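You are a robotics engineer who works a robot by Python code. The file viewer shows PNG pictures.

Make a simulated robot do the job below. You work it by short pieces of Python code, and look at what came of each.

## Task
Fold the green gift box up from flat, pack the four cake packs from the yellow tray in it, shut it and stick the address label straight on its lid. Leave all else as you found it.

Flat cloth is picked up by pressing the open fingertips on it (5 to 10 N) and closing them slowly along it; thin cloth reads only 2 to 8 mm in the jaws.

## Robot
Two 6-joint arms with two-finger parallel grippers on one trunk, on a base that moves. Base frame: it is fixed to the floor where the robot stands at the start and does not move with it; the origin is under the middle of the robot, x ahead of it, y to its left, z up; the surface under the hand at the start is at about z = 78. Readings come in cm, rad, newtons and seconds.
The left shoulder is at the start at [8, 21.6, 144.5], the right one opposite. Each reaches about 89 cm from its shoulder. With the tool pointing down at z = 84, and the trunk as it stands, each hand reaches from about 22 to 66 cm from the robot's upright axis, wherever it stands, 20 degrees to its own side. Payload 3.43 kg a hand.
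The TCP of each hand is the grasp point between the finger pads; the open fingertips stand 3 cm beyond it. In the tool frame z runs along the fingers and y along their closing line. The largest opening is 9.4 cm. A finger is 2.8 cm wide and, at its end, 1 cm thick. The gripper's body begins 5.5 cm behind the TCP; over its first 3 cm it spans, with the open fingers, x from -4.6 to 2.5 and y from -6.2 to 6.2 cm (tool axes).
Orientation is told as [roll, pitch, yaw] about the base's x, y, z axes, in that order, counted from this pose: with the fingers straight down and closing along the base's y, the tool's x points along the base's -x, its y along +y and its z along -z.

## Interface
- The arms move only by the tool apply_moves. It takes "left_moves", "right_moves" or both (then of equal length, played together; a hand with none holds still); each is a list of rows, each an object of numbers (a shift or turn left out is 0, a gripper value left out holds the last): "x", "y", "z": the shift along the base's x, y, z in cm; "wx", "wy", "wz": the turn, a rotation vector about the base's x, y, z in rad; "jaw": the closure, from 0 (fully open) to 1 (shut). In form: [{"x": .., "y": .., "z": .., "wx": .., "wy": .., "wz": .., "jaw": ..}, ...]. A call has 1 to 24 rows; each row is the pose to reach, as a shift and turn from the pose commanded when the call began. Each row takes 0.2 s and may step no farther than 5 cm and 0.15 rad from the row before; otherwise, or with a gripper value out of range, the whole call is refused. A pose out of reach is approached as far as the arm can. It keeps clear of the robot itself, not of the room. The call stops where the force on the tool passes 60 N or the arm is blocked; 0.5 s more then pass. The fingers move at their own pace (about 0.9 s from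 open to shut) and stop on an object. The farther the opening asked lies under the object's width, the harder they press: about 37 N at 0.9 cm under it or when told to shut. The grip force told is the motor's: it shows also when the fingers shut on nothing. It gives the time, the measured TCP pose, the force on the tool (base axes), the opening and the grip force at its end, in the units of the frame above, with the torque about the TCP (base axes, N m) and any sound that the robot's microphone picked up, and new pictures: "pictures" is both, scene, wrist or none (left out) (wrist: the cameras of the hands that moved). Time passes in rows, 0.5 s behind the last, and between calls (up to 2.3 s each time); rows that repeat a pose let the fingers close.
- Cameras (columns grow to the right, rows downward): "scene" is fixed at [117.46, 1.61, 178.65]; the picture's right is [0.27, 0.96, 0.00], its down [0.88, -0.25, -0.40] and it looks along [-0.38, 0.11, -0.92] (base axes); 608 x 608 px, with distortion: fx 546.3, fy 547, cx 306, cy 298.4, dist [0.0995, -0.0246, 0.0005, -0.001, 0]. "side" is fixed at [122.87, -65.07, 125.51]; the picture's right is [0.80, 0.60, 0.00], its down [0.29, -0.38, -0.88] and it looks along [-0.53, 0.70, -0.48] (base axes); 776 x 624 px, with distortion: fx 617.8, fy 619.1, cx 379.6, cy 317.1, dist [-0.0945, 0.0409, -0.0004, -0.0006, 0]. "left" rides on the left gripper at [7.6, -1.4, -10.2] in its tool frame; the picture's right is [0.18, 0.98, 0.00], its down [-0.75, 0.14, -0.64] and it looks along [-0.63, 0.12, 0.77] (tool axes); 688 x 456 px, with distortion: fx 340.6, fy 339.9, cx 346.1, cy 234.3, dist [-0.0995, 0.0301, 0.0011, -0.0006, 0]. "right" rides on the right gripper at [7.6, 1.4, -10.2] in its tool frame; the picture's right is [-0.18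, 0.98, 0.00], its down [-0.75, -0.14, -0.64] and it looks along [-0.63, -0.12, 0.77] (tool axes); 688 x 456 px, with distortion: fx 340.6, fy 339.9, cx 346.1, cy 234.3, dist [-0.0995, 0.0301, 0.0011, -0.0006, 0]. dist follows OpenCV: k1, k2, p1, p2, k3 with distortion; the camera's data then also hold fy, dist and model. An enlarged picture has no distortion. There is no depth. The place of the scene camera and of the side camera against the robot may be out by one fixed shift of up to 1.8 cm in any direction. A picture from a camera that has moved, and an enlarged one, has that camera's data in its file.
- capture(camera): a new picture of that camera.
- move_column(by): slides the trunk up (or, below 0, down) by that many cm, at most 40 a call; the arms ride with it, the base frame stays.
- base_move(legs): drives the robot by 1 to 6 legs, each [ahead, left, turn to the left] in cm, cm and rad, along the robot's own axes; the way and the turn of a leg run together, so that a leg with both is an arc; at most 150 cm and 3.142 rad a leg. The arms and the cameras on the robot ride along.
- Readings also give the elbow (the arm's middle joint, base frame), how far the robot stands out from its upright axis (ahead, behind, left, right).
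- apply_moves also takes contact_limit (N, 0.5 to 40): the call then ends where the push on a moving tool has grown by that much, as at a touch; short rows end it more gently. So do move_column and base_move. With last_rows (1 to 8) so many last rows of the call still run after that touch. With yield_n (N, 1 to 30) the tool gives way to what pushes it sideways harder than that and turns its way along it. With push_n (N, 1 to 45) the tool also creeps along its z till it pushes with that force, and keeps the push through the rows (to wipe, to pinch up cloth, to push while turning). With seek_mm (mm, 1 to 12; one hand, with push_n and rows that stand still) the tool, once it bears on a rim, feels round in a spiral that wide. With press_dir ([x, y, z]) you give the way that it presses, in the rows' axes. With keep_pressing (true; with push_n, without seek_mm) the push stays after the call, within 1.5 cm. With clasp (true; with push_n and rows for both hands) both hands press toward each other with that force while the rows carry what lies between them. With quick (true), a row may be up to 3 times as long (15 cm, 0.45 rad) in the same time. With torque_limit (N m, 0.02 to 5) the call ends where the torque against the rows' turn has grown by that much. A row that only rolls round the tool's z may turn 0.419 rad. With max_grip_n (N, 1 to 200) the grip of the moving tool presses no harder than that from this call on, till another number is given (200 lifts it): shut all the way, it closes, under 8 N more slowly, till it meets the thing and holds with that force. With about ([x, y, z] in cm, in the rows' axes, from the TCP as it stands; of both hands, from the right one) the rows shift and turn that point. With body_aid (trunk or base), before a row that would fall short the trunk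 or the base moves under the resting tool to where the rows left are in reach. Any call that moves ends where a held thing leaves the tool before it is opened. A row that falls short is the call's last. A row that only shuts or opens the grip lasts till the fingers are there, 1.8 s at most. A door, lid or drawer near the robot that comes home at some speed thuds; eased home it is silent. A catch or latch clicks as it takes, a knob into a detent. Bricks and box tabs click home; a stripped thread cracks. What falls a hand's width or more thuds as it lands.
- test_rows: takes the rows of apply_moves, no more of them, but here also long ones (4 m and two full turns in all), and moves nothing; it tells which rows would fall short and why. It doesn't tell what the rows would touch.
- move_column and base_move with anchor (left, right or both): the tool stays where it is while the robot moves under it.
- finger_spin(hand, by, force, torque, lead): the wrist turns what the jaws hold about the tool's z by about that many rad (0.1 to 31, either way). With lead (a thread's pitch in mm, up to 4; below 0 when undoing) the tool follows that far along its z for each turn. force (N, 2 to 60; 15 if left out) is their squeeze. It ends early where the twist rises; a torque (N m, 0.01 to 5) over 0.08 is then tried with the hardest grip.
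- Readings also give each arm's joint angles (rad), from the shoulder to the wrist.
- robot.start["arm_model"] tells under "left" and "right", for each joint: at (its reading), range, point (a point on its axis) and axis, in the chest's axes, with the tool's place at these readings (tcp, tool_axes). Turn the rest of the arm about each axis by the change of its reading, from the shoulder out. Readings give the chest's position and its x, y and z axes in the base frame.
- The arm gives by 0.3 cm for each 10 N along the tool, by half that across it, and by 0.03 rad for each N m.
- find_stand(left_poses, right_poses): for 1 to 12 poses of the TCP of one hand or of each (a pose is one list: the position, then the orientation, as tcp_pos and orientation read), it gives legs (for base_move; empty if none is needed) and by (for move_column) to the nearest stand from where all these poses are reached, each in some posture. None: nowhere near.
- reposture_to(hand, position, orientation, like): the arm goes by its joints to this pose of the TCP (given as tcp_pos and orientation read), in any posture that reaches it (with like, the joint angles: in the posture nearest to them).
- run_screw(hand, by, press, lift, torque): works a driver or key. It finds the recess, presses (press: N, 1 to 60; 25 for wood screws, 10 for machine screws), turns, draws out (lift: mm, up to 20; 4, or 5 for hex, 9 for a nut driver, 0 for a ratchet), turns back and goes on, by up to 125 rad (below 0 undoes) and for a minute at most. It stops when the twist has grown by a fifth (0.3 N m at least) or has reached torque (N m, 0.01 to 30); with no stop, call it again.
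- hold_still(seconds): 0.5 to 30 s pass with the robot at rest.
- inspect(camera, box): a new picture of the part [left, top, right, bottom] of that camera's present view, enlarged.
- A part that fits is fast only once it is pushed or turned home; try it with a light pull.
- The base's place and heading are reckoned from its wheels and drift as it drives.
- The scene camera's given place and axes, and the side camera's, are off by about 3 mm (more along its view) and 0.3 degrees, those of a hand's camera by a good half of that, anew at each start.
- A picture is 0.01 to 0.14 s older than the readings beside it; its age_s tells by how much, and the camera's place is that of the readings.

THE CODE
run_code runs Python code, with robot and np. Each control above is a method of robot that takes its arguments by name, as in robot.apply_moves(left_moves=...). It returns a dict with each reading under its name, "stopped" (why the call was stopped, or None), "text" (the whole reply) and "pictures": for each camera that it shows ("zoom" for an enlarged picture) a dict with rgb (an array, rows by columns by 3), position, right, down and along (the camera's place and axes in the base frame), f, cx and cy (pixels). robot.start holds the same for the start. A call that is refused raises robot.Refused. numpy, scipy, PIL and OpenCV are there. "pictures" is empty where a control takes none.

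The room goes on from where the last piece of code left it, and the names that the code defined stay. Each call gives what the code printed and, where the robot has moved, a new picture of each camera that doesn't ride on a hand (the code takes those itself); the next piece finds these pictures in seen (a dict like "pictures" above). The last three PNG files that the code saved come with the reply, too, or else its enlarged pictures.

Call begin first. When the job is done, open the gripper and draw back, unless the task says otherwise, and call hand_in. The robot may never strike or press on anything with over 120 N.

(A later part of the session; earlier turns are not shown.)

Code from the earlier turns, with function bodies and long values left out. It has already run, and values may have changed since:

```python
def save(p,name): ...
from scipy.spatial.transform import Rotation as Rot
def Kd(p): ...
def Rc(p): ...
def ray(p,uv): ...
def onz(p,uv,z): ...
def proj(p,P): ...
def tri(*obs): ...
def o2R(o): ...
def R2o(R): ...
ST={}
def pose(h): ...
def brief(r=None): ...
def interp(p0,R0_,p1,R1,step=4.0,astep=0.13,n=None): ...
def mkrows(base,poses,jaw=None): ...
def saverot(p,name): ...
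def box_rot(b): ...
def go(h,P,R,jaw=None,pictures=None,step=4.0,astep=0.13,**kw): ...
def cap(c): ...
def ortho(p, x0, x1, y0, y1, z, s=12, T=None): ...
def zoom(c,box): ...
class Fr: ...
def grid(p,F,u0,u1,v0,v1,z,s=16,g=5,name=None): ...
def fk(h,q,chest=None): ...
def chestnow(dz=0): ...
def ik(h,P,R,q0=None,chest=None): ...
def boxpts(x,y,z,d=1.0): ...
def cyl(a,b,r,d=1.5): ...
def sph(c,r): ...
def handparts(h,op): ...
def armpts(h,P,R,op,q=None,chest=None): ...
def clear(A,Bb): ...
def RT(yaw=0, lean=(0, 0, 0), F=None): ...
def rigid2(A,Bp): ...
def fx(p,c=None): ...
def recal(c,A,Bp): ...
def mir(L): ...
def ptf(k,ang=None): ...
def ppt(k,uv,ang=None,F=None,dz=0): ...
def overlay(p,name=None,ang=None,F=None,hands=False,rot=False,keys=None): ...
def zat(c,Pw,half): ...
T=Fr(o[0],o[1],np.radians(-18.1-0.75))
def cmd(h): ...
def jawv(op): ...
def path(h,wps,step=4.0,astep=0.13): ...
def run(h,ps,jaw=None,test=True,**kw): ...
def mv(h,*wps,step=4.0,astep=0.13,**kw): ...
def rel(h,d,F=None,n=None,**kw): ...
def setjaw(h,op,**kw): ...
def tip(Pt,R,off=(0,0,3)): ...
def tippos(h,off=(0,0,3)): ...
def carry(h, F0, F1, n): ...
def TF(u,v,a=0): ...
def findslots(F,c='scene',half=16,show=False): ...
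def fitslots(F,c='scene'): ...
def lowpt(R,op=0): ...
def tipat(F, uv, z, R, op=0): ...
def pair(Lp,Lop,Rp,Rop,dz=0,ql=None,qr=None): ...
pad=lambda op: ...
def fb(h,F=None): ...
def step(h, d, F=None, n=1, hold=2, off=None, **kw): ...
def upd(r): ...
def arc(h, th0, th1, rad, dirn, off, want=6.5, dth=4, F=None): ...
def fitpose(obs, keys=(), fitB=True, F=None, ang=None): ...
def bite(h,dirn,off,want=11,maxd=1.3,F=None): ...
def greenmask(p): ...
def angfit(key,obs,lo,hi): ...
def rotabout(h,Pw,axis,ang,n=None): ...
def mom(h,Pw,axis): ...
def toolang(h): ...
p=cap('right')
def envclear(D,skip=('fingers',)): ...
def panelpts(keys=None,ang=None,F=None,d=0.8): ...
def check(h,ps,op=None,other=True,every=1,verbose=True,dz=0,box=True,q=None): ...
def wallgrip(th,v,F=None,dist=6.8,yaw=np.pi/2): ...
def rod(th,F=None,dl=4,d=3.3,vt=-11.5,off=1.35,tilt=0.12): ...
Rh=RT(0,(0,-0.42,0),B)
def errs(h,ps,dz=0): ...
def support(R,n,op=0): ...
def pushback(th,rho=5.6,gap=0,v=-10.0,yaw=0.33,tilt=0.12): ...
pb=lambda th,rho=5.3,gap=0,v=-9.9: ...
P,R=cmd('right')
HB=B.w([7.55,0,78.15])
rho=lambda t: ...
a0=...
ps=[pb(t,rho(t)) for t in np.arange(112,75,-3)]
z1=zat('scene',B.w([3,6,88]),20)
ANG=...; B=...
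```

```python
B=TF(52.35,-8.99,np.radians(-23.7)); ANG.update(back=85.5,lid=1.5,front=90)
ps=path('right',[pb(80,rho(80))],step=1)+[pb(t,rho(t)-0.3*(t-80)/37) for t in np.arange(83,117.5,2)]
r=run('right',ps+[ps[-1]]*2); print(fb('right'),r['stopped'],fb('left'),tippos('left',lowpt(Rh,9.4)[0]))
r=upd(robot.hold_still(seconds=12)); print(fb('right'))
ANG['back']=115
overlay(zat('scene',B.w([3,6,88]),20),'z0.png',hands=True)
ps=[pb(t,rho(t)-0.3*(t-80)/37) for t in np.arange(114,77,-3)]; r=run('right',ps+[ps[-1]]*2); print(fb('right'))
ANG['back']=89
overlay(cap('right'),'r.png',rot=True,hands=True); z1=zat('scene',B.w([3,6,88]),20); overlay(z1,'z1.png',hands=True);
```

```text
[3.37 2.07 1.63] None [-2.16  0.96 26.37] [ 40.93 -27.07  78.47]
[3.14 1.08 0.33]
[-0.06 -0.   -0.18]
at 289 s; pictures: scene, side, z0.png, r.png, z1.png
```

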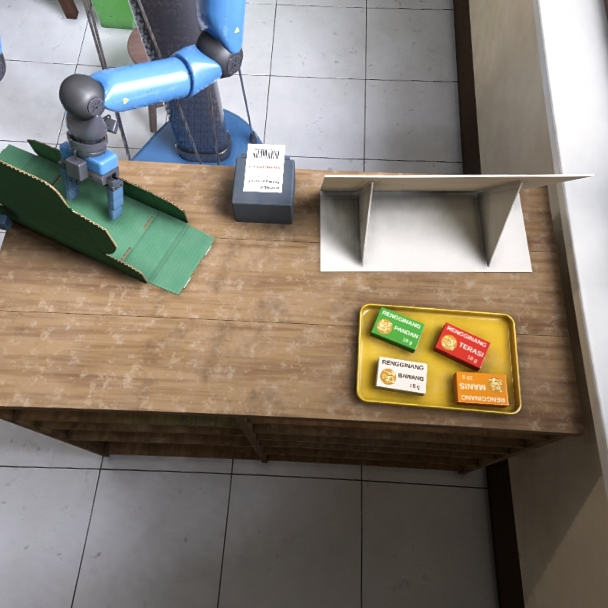

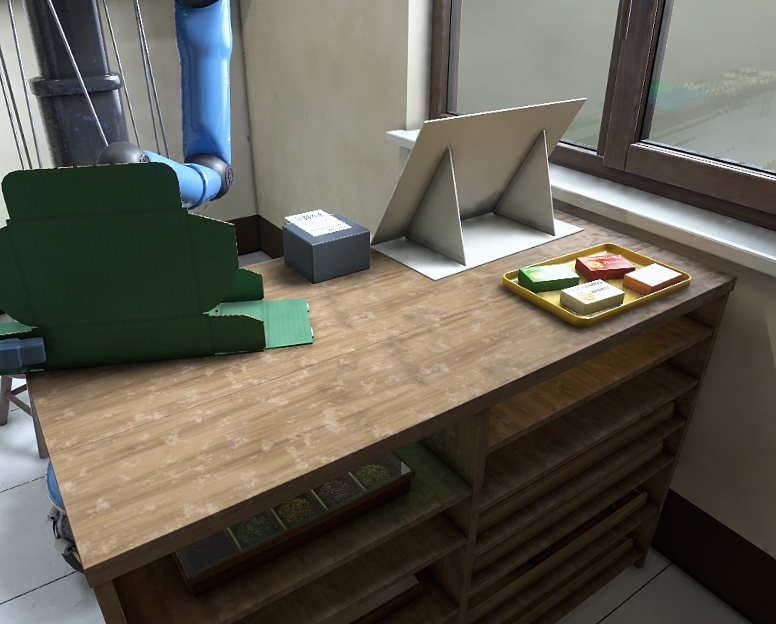

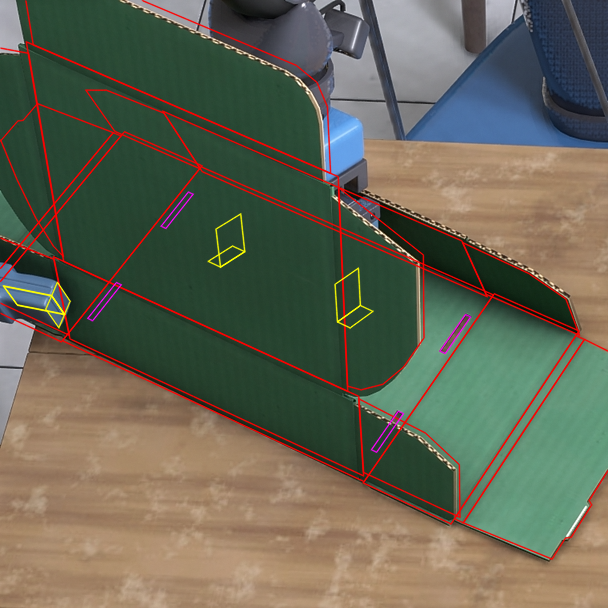

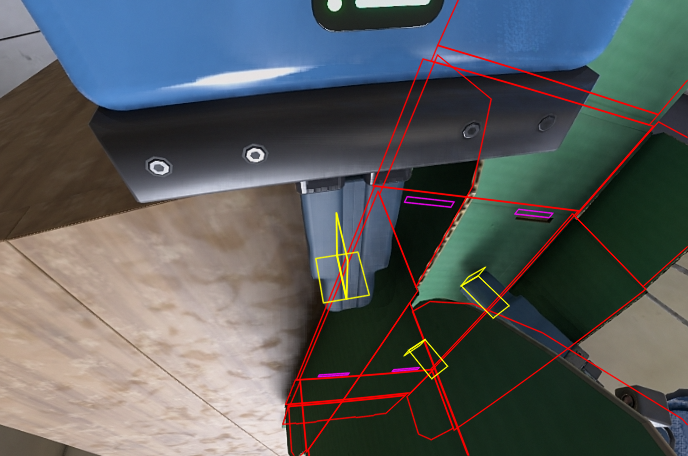

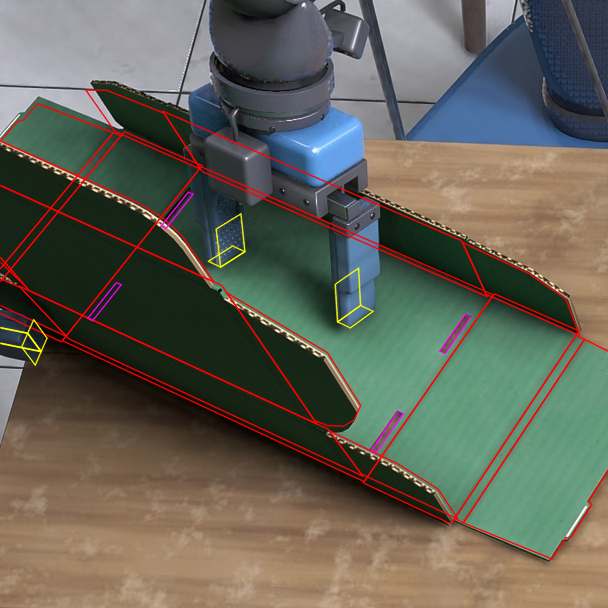

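```python
ANG.update(back=88.5,lid=1.0,front=90,dustR=15)
def earpose(key,th,R,rho=5.4,z=2.6,gap=0,F=None):
    # fingertip pushing the outer face of an ear that stands at angle th
    F=F or B; s=1 if key[2]=='L' else -1; b=1 if key[0]=='b' else -1; t=np.radians(th)
    e=np.array([-b*np.sin(t),s*np.cos(t),0]); n=np.array([-b*np.cos(t),-s*np.sin(t),0])
    sp=support(R,F.R@n); h=(R@(sp-np.array([0,0,3])))@(F.R@n)
    C=np.array([7.55*b,11.5*s,78.15+z])+e*rho-n*(0.15+gap+h)
    return tip(F.w(C),R),R
def Rside(s,tilt,yaw=0,F=None):
    # fingers point at the box from side s (+1 left), tilt below level, camera on top
    F=F or B
    return F.R@Rot.from_euler('z',yaw).as_matrix()@F.R.T@RT(s*np.pi/2,(-s*(np.pi/2-tilt),0,0),F)
for key,yaws in(('beR',(0.1,-0.3)),('feR',(-0.1,-0.1))):
    for th in(0,30,60,90,118):
        ANG[key]=th; check('right',[earpose(key,th,Rside(-1,0.55,np.interp(th,[0,118],yaws)))])
    ANG[key]=90
ANG['beR']=ANG['feR']=0
```

```text
right n=1 ik 0.0 | other (13.8, 'fingers', 'fingers', 0) | env (11.3, 'body', 'table', 0) | box (4.6, 'body', 'inR', 0) | fingers (0.1, 'f', 'beR', 0) | q [ 0.64  0.18  0.    1.57  1.05 -1.94  1.57]
right n=1 ik 0.0 | other (12.1, 'fingers', 'fingers', 0) | env (9.6, 'body', 'table', 0) | box (4.2, 'body', 'inR', 0) | fingers (0.2, 'f', 'beR', 0) | q [ 0.67  0.05  0.    1.73  1.06 -1.89  1.63]
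right n=1 ik 0.0 | other (9.4, 'fingers', 'fingers', 0) | env (7.0, 'body', 'table', 0) | box (3.7, 'body', 'inR', 0) | fingers (0.2, 'f', 'beR', 0) | q [ 0.65 -0.08  0.    1.88  1.05 -1.8   1.71]
right n=1 ik 0.0 | other (6.3, 'fingers', 'fingers', 0) | env (5.1, 'body', 'table', 0) | box (2.4, 'cam', 'dustR', 0) | fingers (0.2, 'f', 'beR', 0) | q [ 0.57 -0.18  0.    1.98  1.02 -1.65  1.79]
right n=1 ik 0.0 | other (4.5, 'fingers', 'fingers', 0) | env (4.2, 'body', 'table', 0) | box (1.8, 'body', 'feR', 0) | fingers (0.3, 'f', 'beR', 0) | q [ 0.47 -0.24  0.    2.03  0.98 -1.48  1.89]
right n=1 ik 0.0 | other (10.4, 'fingers', 'fingers', 0) | env (7.6, 'body', 'table', 0) | box (4.6, 'body', 'inR', 0) | fingers (0.2, 'f', 'feR', 0) | q [ 0.86 -0.38  0.    2.14  1.05 -1.95  1.56]
right n=1 ik 0.0 | other (9.9, 'fingers', 'fingers', 0) | env (7.3, 'body', 'table', 0) | box (4.3, 'body', 'inR', 0) | fingers (0.3, 'f', 'feR', 0) | q [ 0.8  -0.31  0.    2.09  1.06 -1.92  1.61]
right n=1 ik 0.0 | other (8.1, 'fingers', 'fingers', 0) | env (6.1, 'body', 'table', 0) | box (3.7, 'body', 'inR', 0) | fingers (0.3, 'f', 'feR', 0) | q [ 0.71 -0.26  0.    2.05  1.05 -1.84  1.66]
right n=1 ik 0.0 | other (5.3, 'fingers', 'fingers', 0) | env (5.1, 'body', 'table', 0) | box (3.7, 'body', 'inR', 0) | fingers (0.2, 'f', 'feR', 0) | q [ 0.59 -0.24  0.    2.03  1.04 -1.75  1.72]
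right n=1 ik 0.0 | other (3.0, 'fingers', 'fingers', 0) | env (4.1, 'body', 'table', 0) | box (3.7, 'body', 'inR', 0) | fingers (0.2, 'f', 'feR', 0) | q [ 0.51 -0.25  0.    2.04  1.03 -1.67  1.77]
at 289 s; pictures: none, as the robot has not moved
```

```python
def ep(key,th,gap=0,rho=5.4):
    s=1 if key[2]=='L' else -1
    yaws=(0.1,-0.25) if key[0]=='b' else (-0.05,-0.1)
    return earpose(key,th,Rside(s,0.55,-s*np.interp(th,[0,118],yaws)),gap=gap,rho=rho)
P,R=cmd('right')
ps=path('right',[(P+B.R@np.array([1.0,-5,0]),R),ep('beR',0,gap=1.0)],step=1.5,astep=0.08); check('right',ps)
r=run('right',ps)
def foldear(h,key,a0,a1,hold=12,back=78):
    ps=[ep(key,t) for t in np.linspace(a0,a1,int((a1-a0)/6)+2)]
    ps=path(h,[ps[0]],step=1)+ps[1:]
    k=len(ps)//2
    r=run(h,ps[:k]+[ps[k-1]]*2,contact_limit=8); print(fb(h),r['stopped'])
    if r['stopped']: return r
    r=run(h,ps[k:]+[ps[-1]]*2,contact_limit=8); print(fb(h),r['stopped'])
    if r['stopped']: return r
    r=upd(robot.hold_still(seconds=hold)); print(fb(h))
    ANG[key]=a1; overlay(cap(h),'h0.png',rot=True,hands=True)
    ps=[ep(key,t) for t in np.linspace(a1,back,8)[1:]]; r=run(h,ps+[ps[-1]]*2); print(fb(h))
    ANG[key]=90; overlay(cap(h),'h1.png',rot=True,hands=True)
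    return r
r=foldear('right','beR',0,114)
```

```text
right n=10 ik 0.39 | other (11.9, 'fingers', 'fingers', 0) | env (7.6, 'body', 'table', 0) | box (1.8, 'body', 'beR', 0) | fingers (0.9, 'f', 'beR', 9) | q [ 0.64  0.21  0.    1.54  1.05 -1.93  1.56]
Traceback (most recent call last):
  File "code54", line 8, in <module>
    r=run('right',ps)
  File "code16", line 31, in run
    if 'every row is in reach' not in t: raise RuntimeError(t)
                                         ^^^^^^^^^^^^^^^^^^^^^
RuntimeError: right hand would fall short: row 4 (row 4: joint 5 at its end (1 is at the shoulder); short by 0.5 cm and 0.0 rad; another posture of the arm reaches the last pose; with body_aid the robot looks for a place from which the rows are in reach)
at 289 s; pictures: scene, side
```

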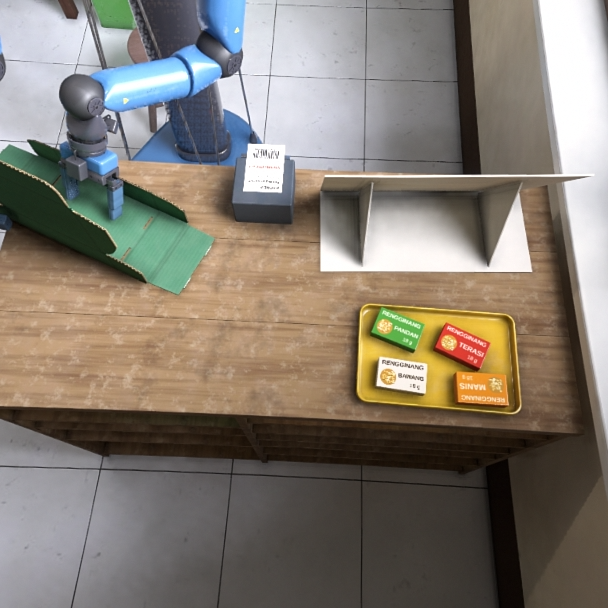

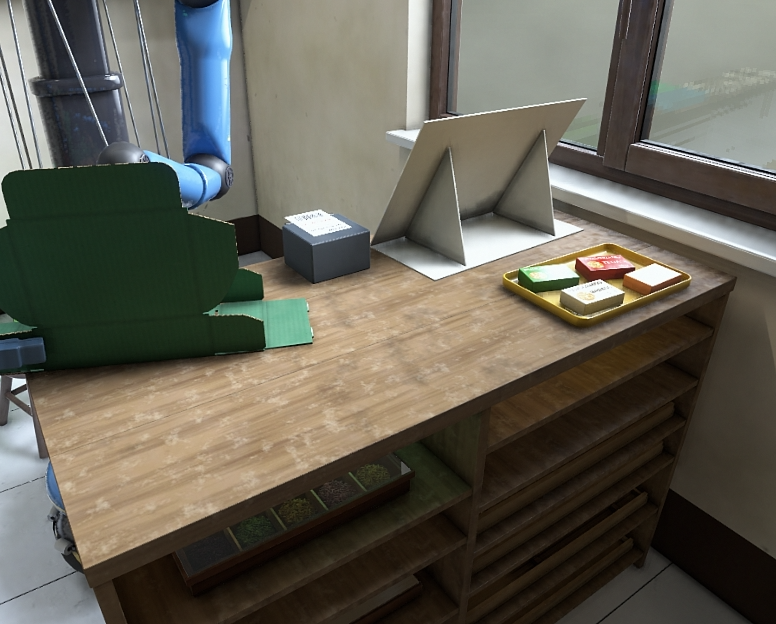

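```python
P,R=cmd('right'); R2=Rside(-1,0.25,0.18)
ps=path('right',[(P+B.R@np.array([0.6,-4,0]),R2),ep('beR',0,gap=1.0)],step=1.5,astep=0.08); check('right',ps)
r=run('right',ps)
def foldear(h,key,a0,a1,hold=12,back=78):
    ps=[ep(key,t) for t in np.linspace(a0,a1,int((a1-a0)/6)+2)]
    ps=path(h,[ps[0]],step=1)+ps[1:]
    k=len(ps)//2
    r=run(h,ps[:k]+[ps[k-1]]*2,contact_limit=8); print(fb(h),r['stopped'])
    if r['stopped']: return r
    r=run(h,ps[k:]+[ps[-1]]*2,contact_limit=8); print(fb(h),r['stopped'])
    if r['stopped']: return r
    r=upd(robot.hold_still(seconds=hold)); print(fb(h))
    ANG[key]=a1; overlay(cap(h),'h0.png',rot=True,hands=True)
    ps=[ep(key,t) for t in np.linspace(a1,back,8)[1:]]; r=run(h,ps+[ps[-1]]*2); print(fb(h))
    ANG[key]=90; overlay(cap(h),'h1.png',rot=True,hands=True)
    return r
r=foldear('right','beR',0,114)
```

```text
right n=7 ik 0.0 | other (11.9, 'fingers', 'fingers', 0) | env (7.6, 'body', 'table', 0) | box (1.8, 'body', 'beR', 0) | fingers (0.9, 'f', 'beR', 6) | q [ 0.64  0.21  0.    1.54  1.05 -1.93  1.56]
[ 1.1  -1.12  0.72] None
[ 0.05 -1.05 -0.05] None
[-0.26 -0.6   0.58]
[-0.01  0.04  0.1 ]
at 311 s; pictures: scene, side, h0.png, h1.png
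```

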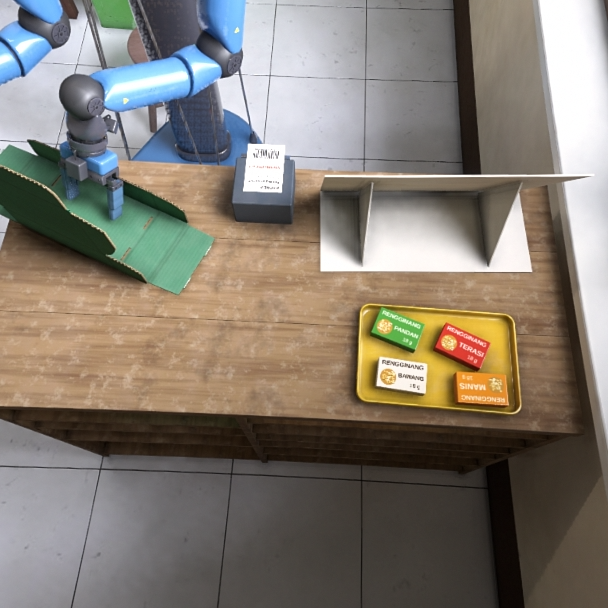

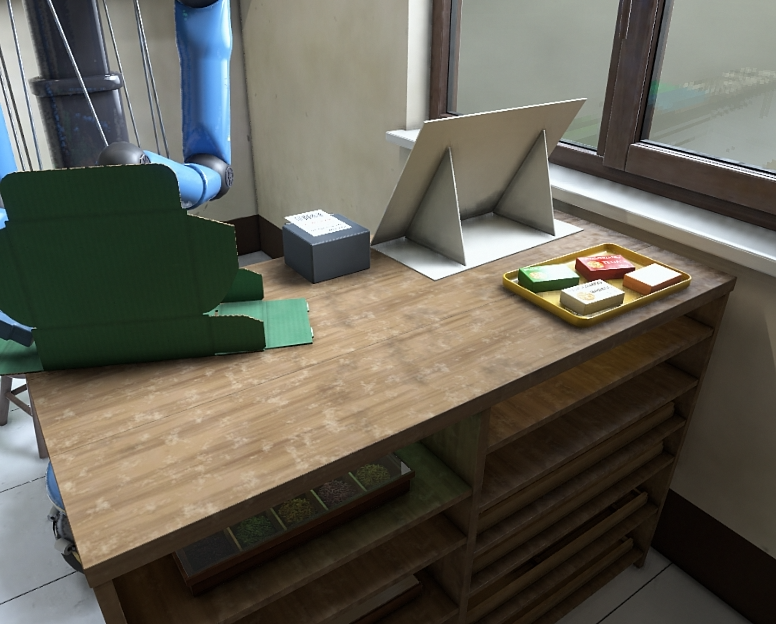

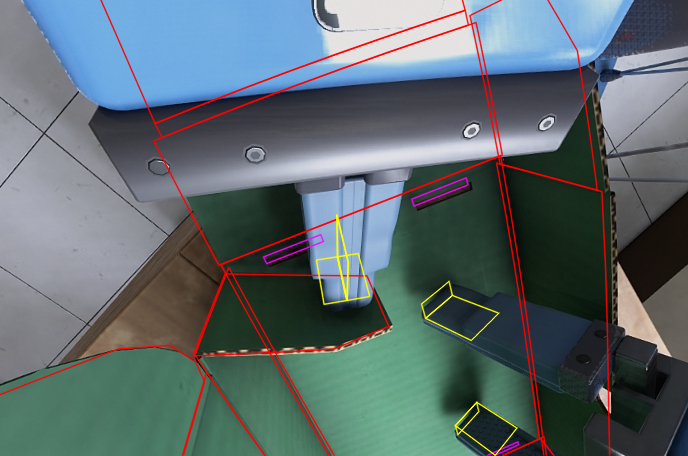

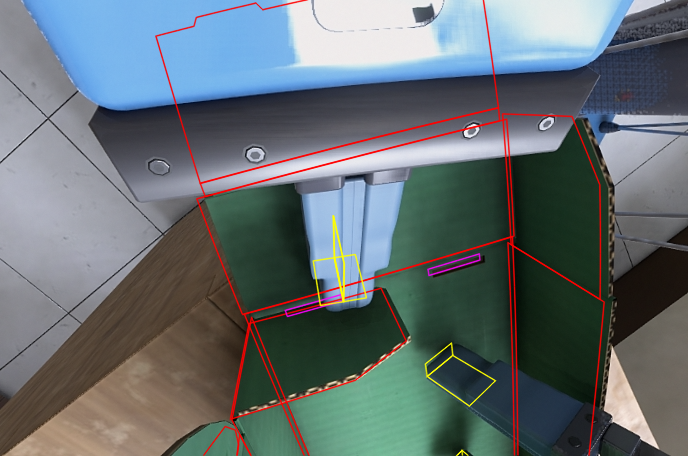

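```python
B=TF(52.27,-8.95,np.radians(-24.0))
P,R=cmd('right'); P1,R1=ep('feR',0,gap=1.0)
ps=path('right',[(P+B.R@np.array([0,-4,1]),R),(P+B.R@np.array([-3,-8,4]),R),(P1+B.R@np.array([0,-4.5,3]),R1),(P1,R1)],step=2,astep=0.08); w=check('right',ps)
if w[0]<0.1 and w[4][0]>0.5:
    r=run('right',ps); r=foldear('right','feR',0,115)
```

```text
right n=14 ik 3.45 | other (8.8, 'fingers', 'fingers', 0) | env (6.6, 'body', 'table', 0) | box (4.0, 'body', 'inR', 0) | fingers (0.9, 'f', 'feR', 13) | q [ 0.86 -0.39  0.    2.14  1.05 -2.    1.53]
at 311 s; pictures: none, as the robot has not moved
```

```python
def ep(key,th,gap=0,rho=5.4):
    s=1 if key[2]=='L' else -1
    yaws=(0.1,-0.25) if key[0]=='b' else (-0.35,-0.1)
    return earpose(key,th,Rside(s,0.55,-s*np.interp(th,[0,118],yaws)),gap=gap,rho=rho)
P,R=cmd('right'); P1,R1=ep('feR',0,gap=1.0); R3=Rside(-1,0.5,-0.5)
ps=path('right',[(P+B.R@np.array([0,-3,1]),R),(tip(B.w([-2,-19,86.5]),R3),R3),(tip(B.w([-10,-19,86.5]),R3),R3),(P1,R1)],step=2,astep=0.08); w=check('right',ps); print(errs('right',ps))
if w[0]<0.1 and w[4][0]>0.5:
    r=run('right',ps); r=foldear('right','feR',0,115)
```

```text
right n=15 ik 0.0 | other (8.9, 'fingers', 'fingers', 0) | env (6.9, 'body', 'table', 0) | box (4.2, 'body', 'inR', 0) | fingers (1.1, 'f', 'feR', 13) | q [ 0.95 -0.56  0.    2.25  1.03 -1.78  1.58]
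[0.0, 0.0, 0.0, 0.0, 0.0, 0.0, 0.0, 0.0, 0.0, 0.0, 0.0, 0.0, 0.0, 0.0, 0.0]
Traceback (most recent call last):
  File "code57", line 9, in <module>
    r=run('right',ps); r=foldear('right','feR',0,115)
  File "code16", line 31, in run
    if 'every row is in reach' not in t: raise RuntimeError(t)
                                         ^^^^^^^^^^^^^^^^^^^^^
RuntimeError: right hand would fall short: row 5, 6, 7, 8, 9, 10, 11, 12, 13, 14, 15 (row 5: the arm would meet the robot's body; short by 1.0 cm and 0.052 rad; the last pose is in reach with the trunk moved by -55.0 cm; with body_aid the robot looks for a place from which the rows are in reach)
at 311 s; pictures: scene, side
```

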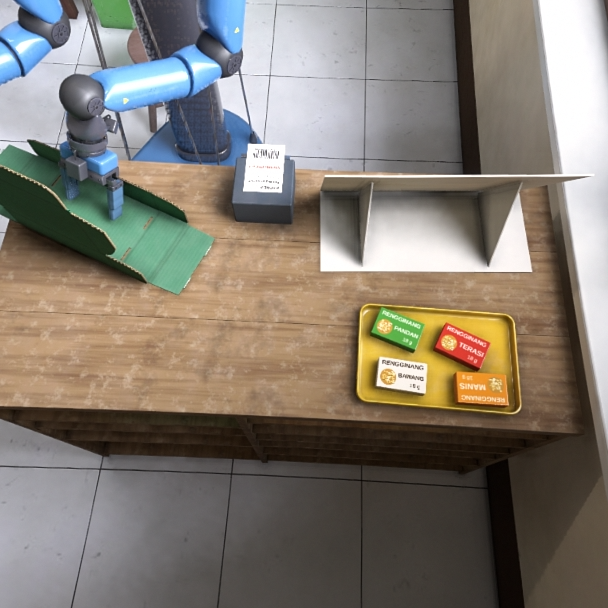

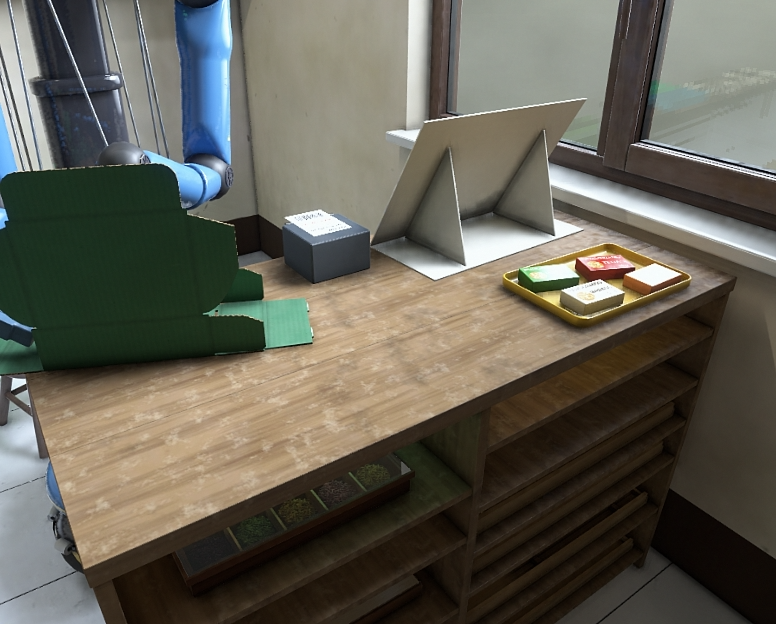

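```python
P,R=cmd('right'); R4=RT(-0.6,(0.25,-0.25,0))
ps=path('right',[(P+B.R@np.array([0,-4,2]),R),(T.w([54,-33,88]),R4)],step=2.5); check('right',ps,every=2)
r=run('right',ps)
r=rel('left',[0,0,3]); r=upd(robot.move_column(by=12)); brief(r)
ps=path('right',[(T.w([57,-31,104]),RT(-1.0,(0.15,-0.3,0)))]); check('right',ps); r=run('right',ps)
p=cap('right'); overlay(p,'r.png',rot=True); overlay(cap('left'),'l.png',rot=True); print(B.l(p['position']))
```

```text
right n=15 ik 1.5 | other (9.4, 'fingers', 'fingers', 0) | env (7.5, 'body', 'table', 0) | box (3.0, 'body', 'dustR', 14) | fingers (2.6, 'f', 'outR', 0) | q [ 0.43  0.19  0.    2.    0.37 -2.01  0.38]
Traceback (most recent call last):
  File "code58", line 4, in <module>
    r=run('right',ps)
  File "code16", line 31, in run
    if 'every row is in reach' not in t: raise RuntimeError(t)
                                         ^^^^^^^^^^^^^^^^^^^^^
RuntimeError: right hand would fall short: row 7, 8, 9, 10, 11, 12, 13, 14, 15 (row 7: joint 5 at its end (1 is at the shoulder); short by 0.5 cm and 0.07 rad; the last pose is in reach with the trunk moved by 5.0 cm; with body_aid the robot looks for a place from which the rows are in reach)
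at 311 s; pictures: scene, side
```

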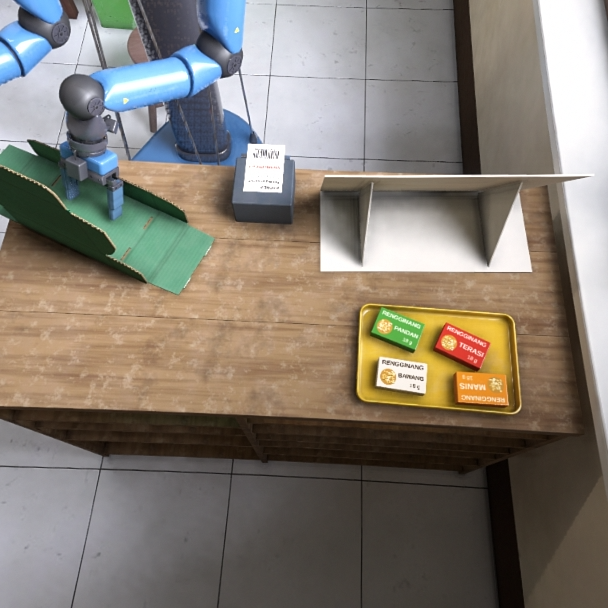

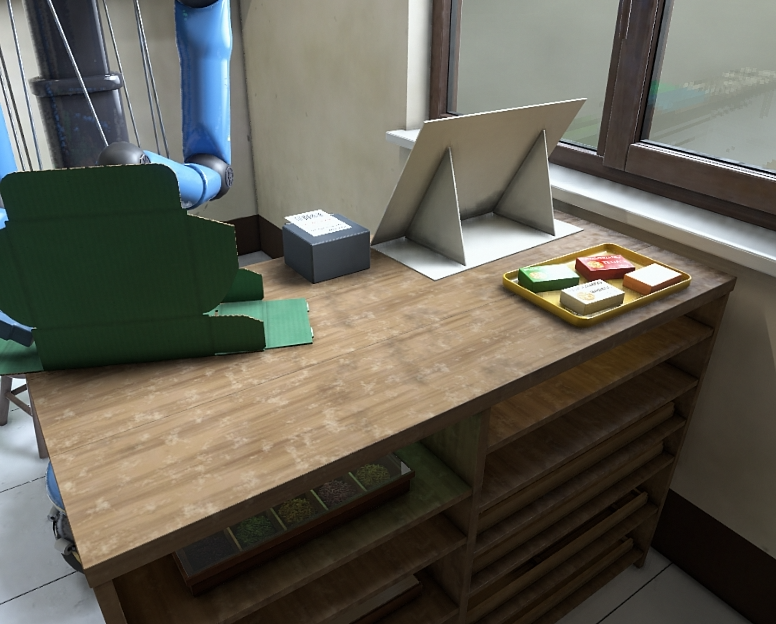

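```python
r=rel('right',[0,-2.5,0.8],F=B); r=rel('left',[0,0,1.5]); r=upd(robot.move_column(by=13)); brief(r)
R4=RT(-0.6,(0.2,-0.35,0))
ps=path('right',[(T.w([52,-31,93]),R4)],step=2.5); w=check('right',ps,every=2); print(errs('right',ps))
if w[0]<0.1: r=run('right',ps)
p=cap('right'); overlay(p,'r.png',rot=True); overlay(cap('left'),'l.png',rot=True); print(B.l(p['position']))
```

```text
t=314.5 stop=None
 left: p=[44.73, -22.7, 94.61] o=[0.003, -0.419, -0.757] F=[0.8, 0.6, -0.1] M=[0.02, 0.03, -0.02] open=9.38 g=0.1
 right: p=[36.38, -40.35, 95.88] o=[0.0, 1.022, -2.446] F=[-0.2, -0.8, 0.1] M=[-0.01, 0.02, 0.01] open=0.0 g=0.9
right n=14 ik 0.0 | other (10.4, 'fingers', 'fingers', 0) | env (19.3, 'body', 'table', 0) | box (2.5, 'body', 'dustR', 13) | fingers (0.7, 'f', 'dustR', 6) | q [ 0.39 -0.01  0.    2.    0.32 -1.72  0.3 ]
[0.0, 0.0, 0.0, 0.0, 0.0, 0.0, 0.0, 0.0, 0.0, 0.0, 0.0, 0.0, 0.0, 0.0]
[ -1.08 -20.43 101.93]
at 319 s; pictures: scene, side, r.png, l.png
```

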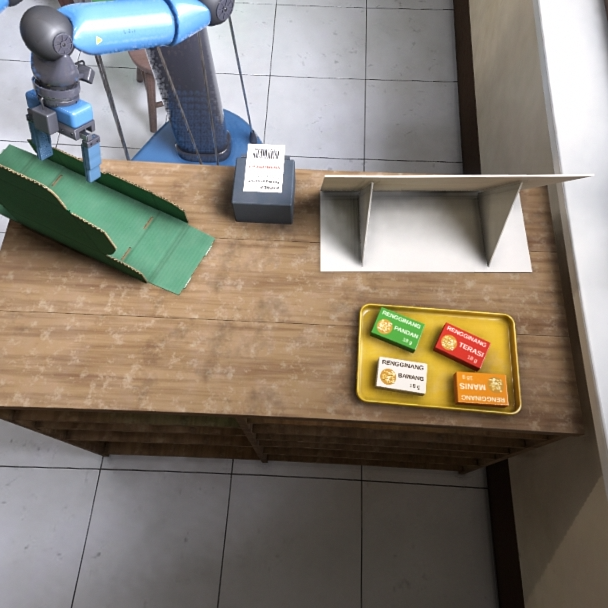

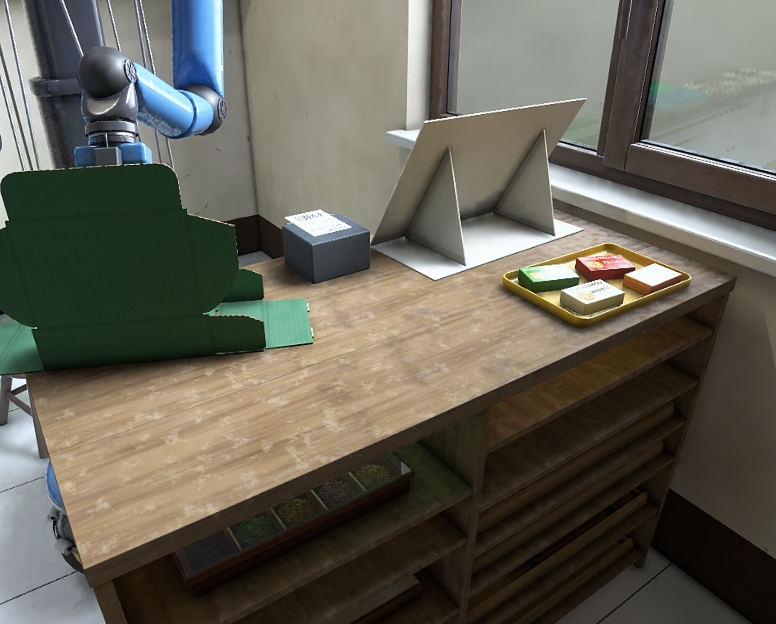

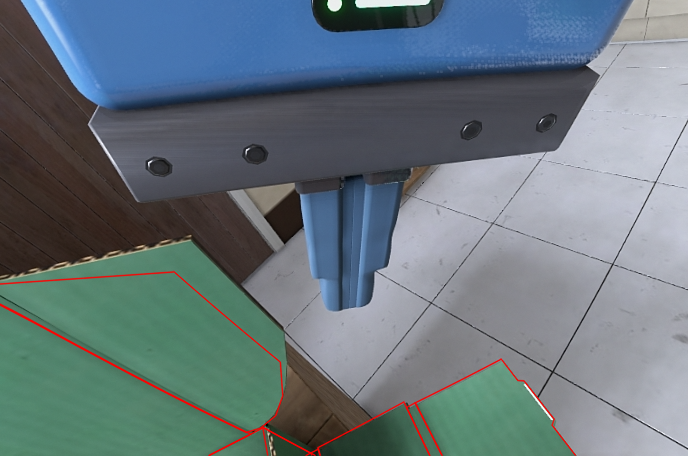

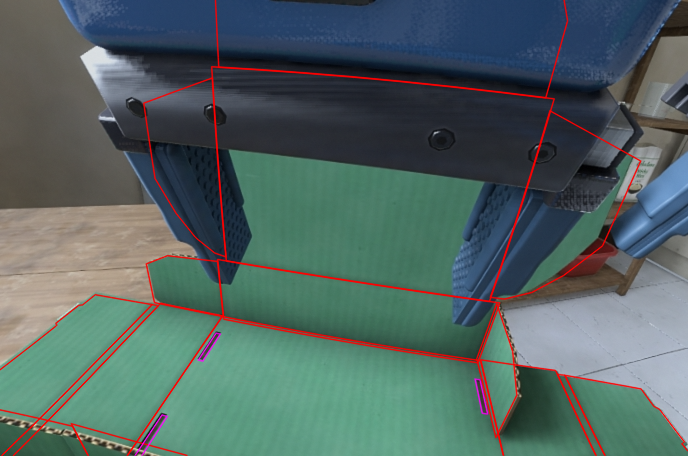

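```python
ur=lambda x,y:(687-x,455-y)
_,A=fitpose([(p,'dustR',(26.5,-16.25),ur(190,240)),(p,'dustR',(20.8,-16.25),ur(284,329)),(p,'lid',(14.2,-10.7),ur(264,427))],keys=('dustR','lid'),fitB=False)
ANG.update(dustR=A['dustR'])
ps=path('left',[(B.w([-8,3,96]),RT(0,(0,-0.15,0),B))]); w=check('left',ps); print(errs('left',ps))
pl=cap('left'); grid(pl,B,-10,10,-20,27,78.3,20,name='g0.png');
```

```text
fit res 0.86 dB [0. 0. 0.] {'dustR': np.float64(-1.3), 'lid': np.float64(2.7)}
left n=3 ik 0.0 | other (12.4, 'body', 'cam', 0) | env (15.4, 'elbow', 'printer', 2) | box (10.5, 'body', 'tuck', 0) | fingers (7.6, 'f', 'front', 0) | q [-0.65  0.13  0.    1.97 -0.04 -1.96  0.21]
[0.0, 0.0, 0.0]
at 319 s; pictures: g0.png
```

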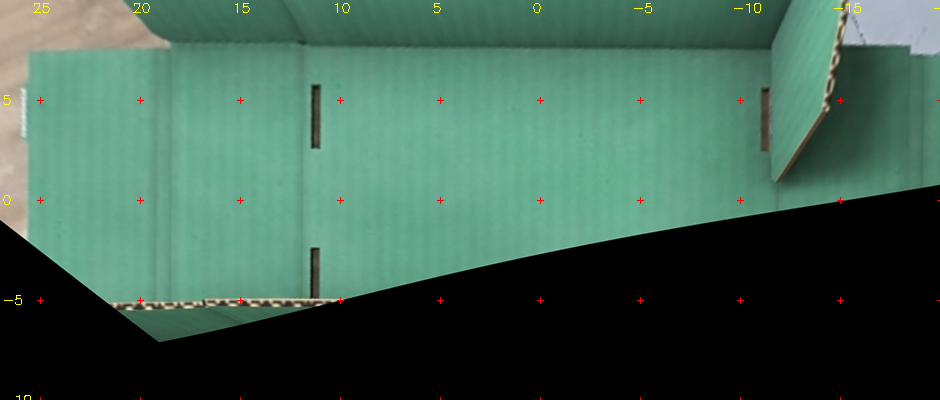

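```python
ANG.update(dustR=0)
def safe(h,ps,op=None,mf=0.6,mb=0.8,mo=1.5,me=1.0,every=2,**kw):
    w=check(h,ps,op=op,every=every)
    if w[0]>0.15 or w[1][0]<mo or w[2][0]<me or w[3][0]<mb or w[4][0]<mf:
        print(errs(h,ps)); raise RuntimeError('plan not clear')
    if op is not None: kw.setdefault('jaw',jawv(op))
    return run(h,ps,**kw)
r=safe('right',path('right',[(T.w([50,-38,93]),RT(0,(0,-0.35,0)))]))
P,R=wallgrip(89,4,dist=7.2,yaw=-np.pi/2)
r=safe('left',path('left',[(B.w([-7,4,94]),RT(-0.8,(0,-0.3,0),B)),(P+[0,0,5],R)]),op=3)
pl=cap('left'); overlay(pl,'l.png',rot=True,hands=True); grid(pl,B,-11,0,2,16,84.7,50,g=1,name='g0.png'); print(B.l(pl['position']))
```

```text
right n=6 ik 0.0 | other (13.1, 'cam', 'body', 0) | env (21.0, 'body', 'table', 4) | box (3.2, 'body', 'dustR', 0) | fingers (3.4, 'f', 'dustR', 0) | q [ 0.5  -0.02  0.    2.02  0.16 -1.69 -0.45]
left n=14 ik 0.0 | other (20.0, 'body', 'fore', 0) | env (15.1, 'elbow', 'printer', 13) | box (9.9, 'body', 'tuck', 0) | fingers (2.9, 'f', 'front', 13) | q [-0.61  0.16  0.    1.76 -0.   -1.9  -1.39]
[ -9.18  11.52 100.52]
at 323 s; pictures: scene, side, l.png, g0.png
```

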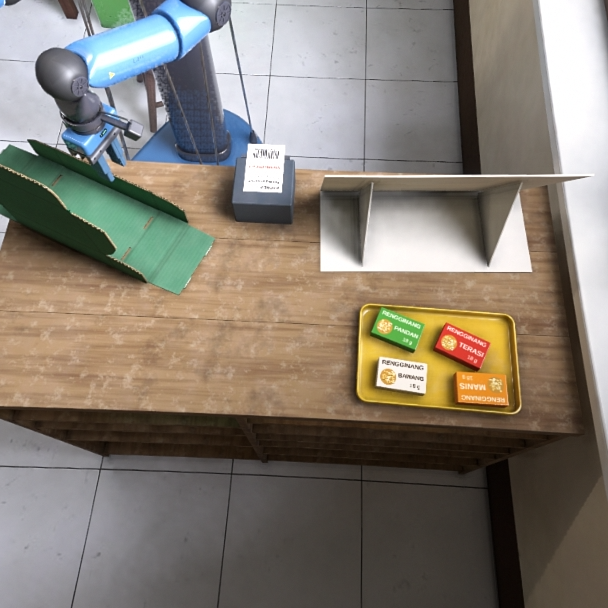

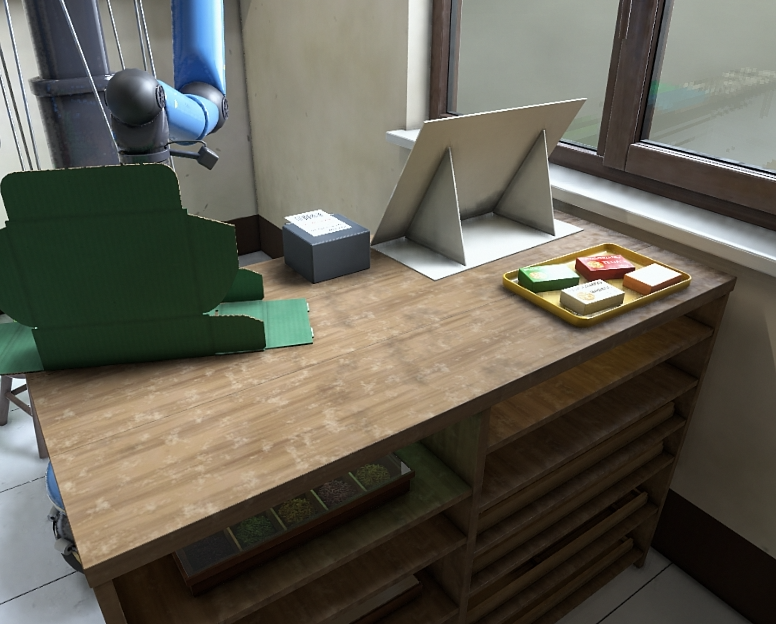

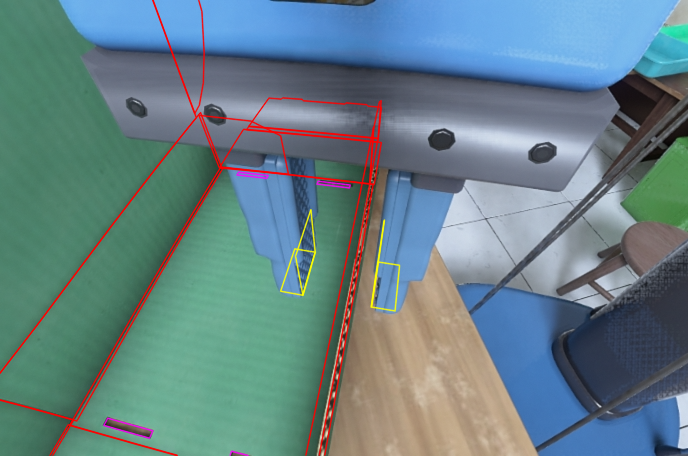

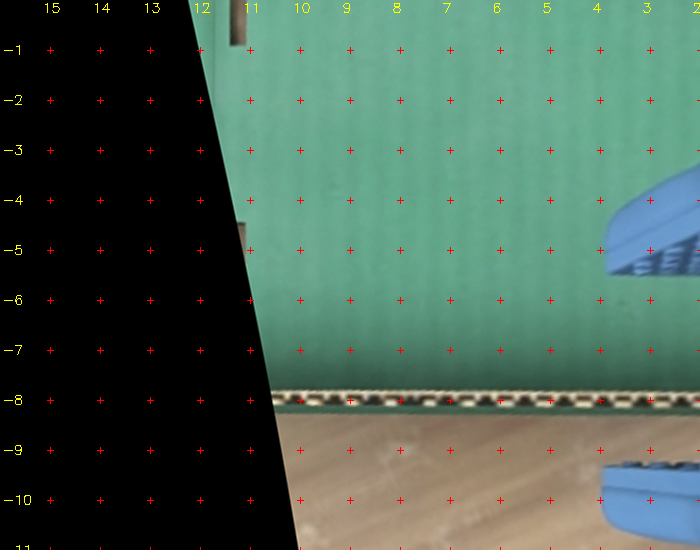

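```python
o=B.w([-0.15,0,0]); B=Fr(o[0],o[1],B.a); ANG['front']=88
P,R=wallgrip(89,4,dist=6.9,yaw=-np.pi/2)
r=mv('left',(P,R),step=2); r=setjaw('left',0,max_grip_n=30); print(ST['left_opening'],fb('left'))
Bn=TF(60.5,-6.5,0); ps=carry('left',B,Bn,12); check('left',ps,every=3,box=False)
r=run('left',ps); print(fb('left'),r['stopped']); B=Bn
overlay(cap('left'),'l.png',rot=True,hands=True); overlay(zat('side',B.w([0,0,86]),26),'z1.png',hands=True);  overlay(zat('scene',B.w([0,0,86]),22),'z0.png',hands=True);
```

```text
0.63 [-0.16  0.2   0.01]
left n=12 ik 0.0 | other (24.5, 'wrist', 'fore', 0) | env (12.3, 'body', 'table', 0) | box (1000000000.0,) | fingers (1000000000.0,) | q [-0.54  0.29  0.    1.41 -0.01 -1.69 -1.03]
[-0.18 -0.98 -0.2 ] None
at 328 s; pictures: scene, side, l.png, z1.png, z0.png
```

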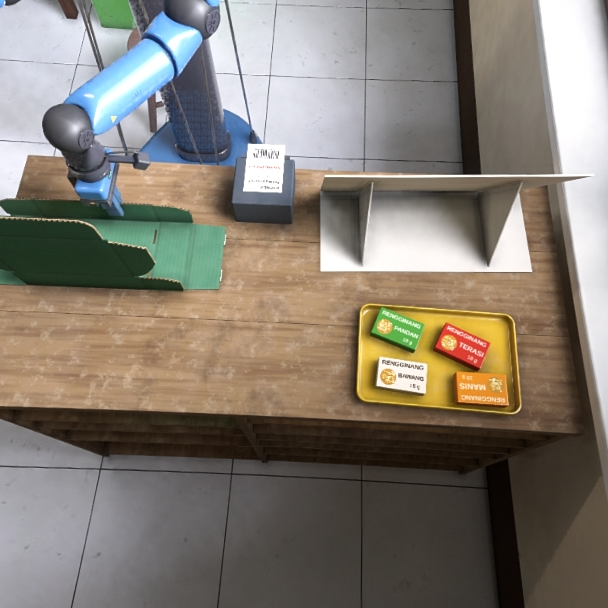

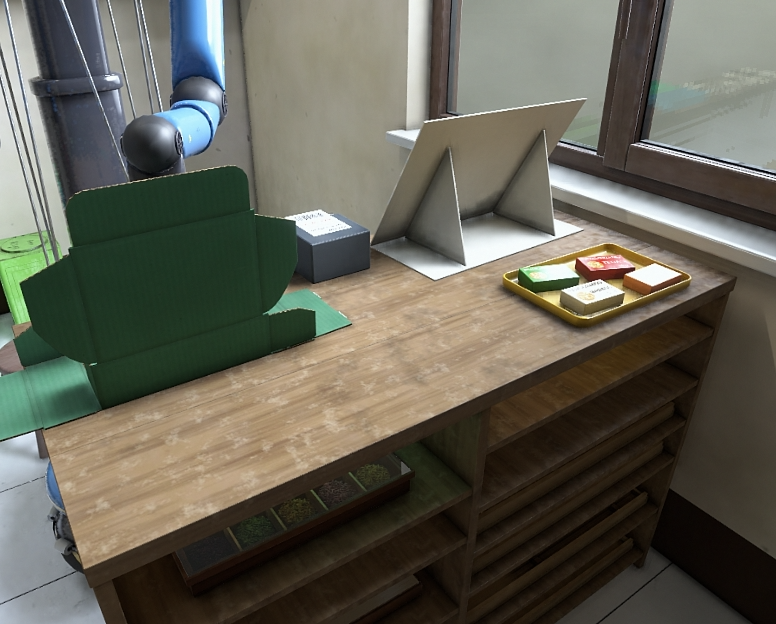

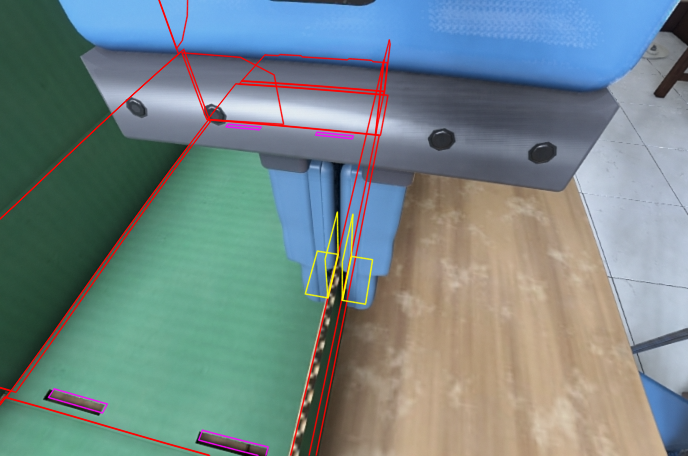

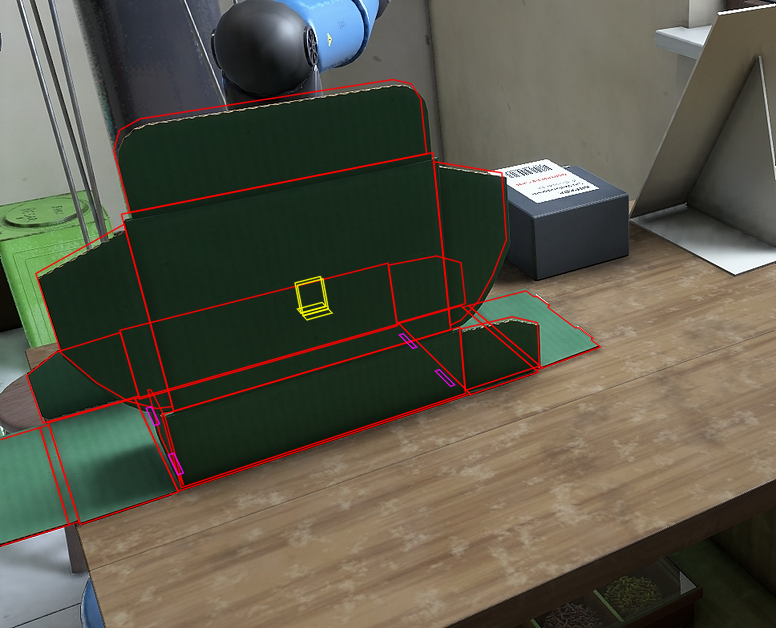

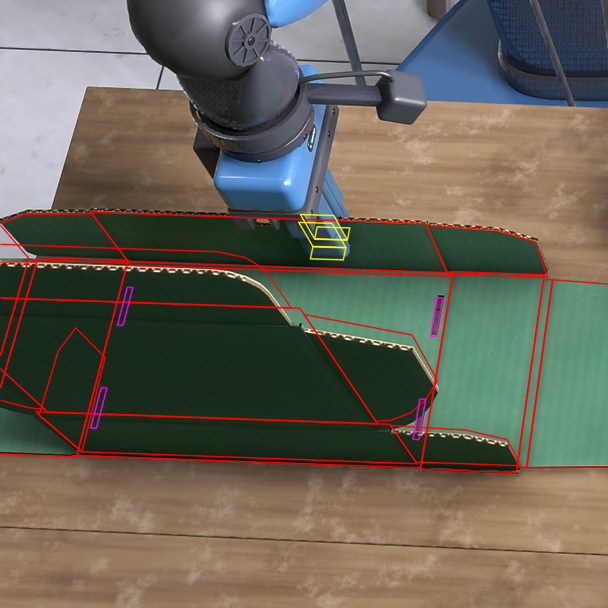

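```python
ANG.update(back=86,lid=0.5,front=89)
def ep(key,th,gap=0,rho=5.2):
    s=1 if key[2]=='L' else -1
    if key[0]=='f': return earpose(key,th,RT(0,(-s*0.3,-0.15,0),B),gap=gap,rho=rho,z=2.8)
    return earpose(key,th,Rside(s,0.6,-s*np.interp(th,[0,118],(0.1,-0.25))),gap=gap,rho=rho)
for th in(60,118):
    ANG['feR']=th; check('right',[ep('feR',th)])
ANG['feR']=0
P1,R1=ep('feR',0,gap=1.0)
r=safe('right',path('right',[(P1+B.R@np.array([-1,-3,7]),R1),(P1,R1)],step=3),op=0)
r=foldear('right','feR',0,118)
```

```text
right n=1 ik 0.0 | other (12.2, 'body', 'body', 0) | env (10.1, 'body', 'table', 0) | box (5.5, 'body', 'front', 0) | fingers (0.3, 'f', 'feR', 0) | q [ 0.17  0.13  0.    1.56  0.32 -1.58 -0.14]
right n=1 ik 0.0 | other (7.3, 'body', 'body', 0) | env (9.0, 'body', 'table', 0) | box (4.4, 'body', 'front', 0) | fingers (0.3, 'f', 'feR', 0) | q [ 0.04  0.15  0.    1.52  0.3  -1.53 -0.03]
right n=7 ik 0.0 | other (13.6, 'body', 'body', 6) | env (10.5, 'body', 'table', 6) | box (5.8, 'body', 'feR', 6) | fingers (1.1, 'f', 'feR', 6) | q [ 0.24 -0.03  0.    1.74  0.33 -1.63 -0.2 ]
[-0.56 -0.35 -0.37] None
[-0.22 -1.   -0.17] None
[-0.21 -0.89  0.15]
[-0.23 -0.25  0.65]
at 350 s; pictures: scene, side, h0.png, h1.png
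```

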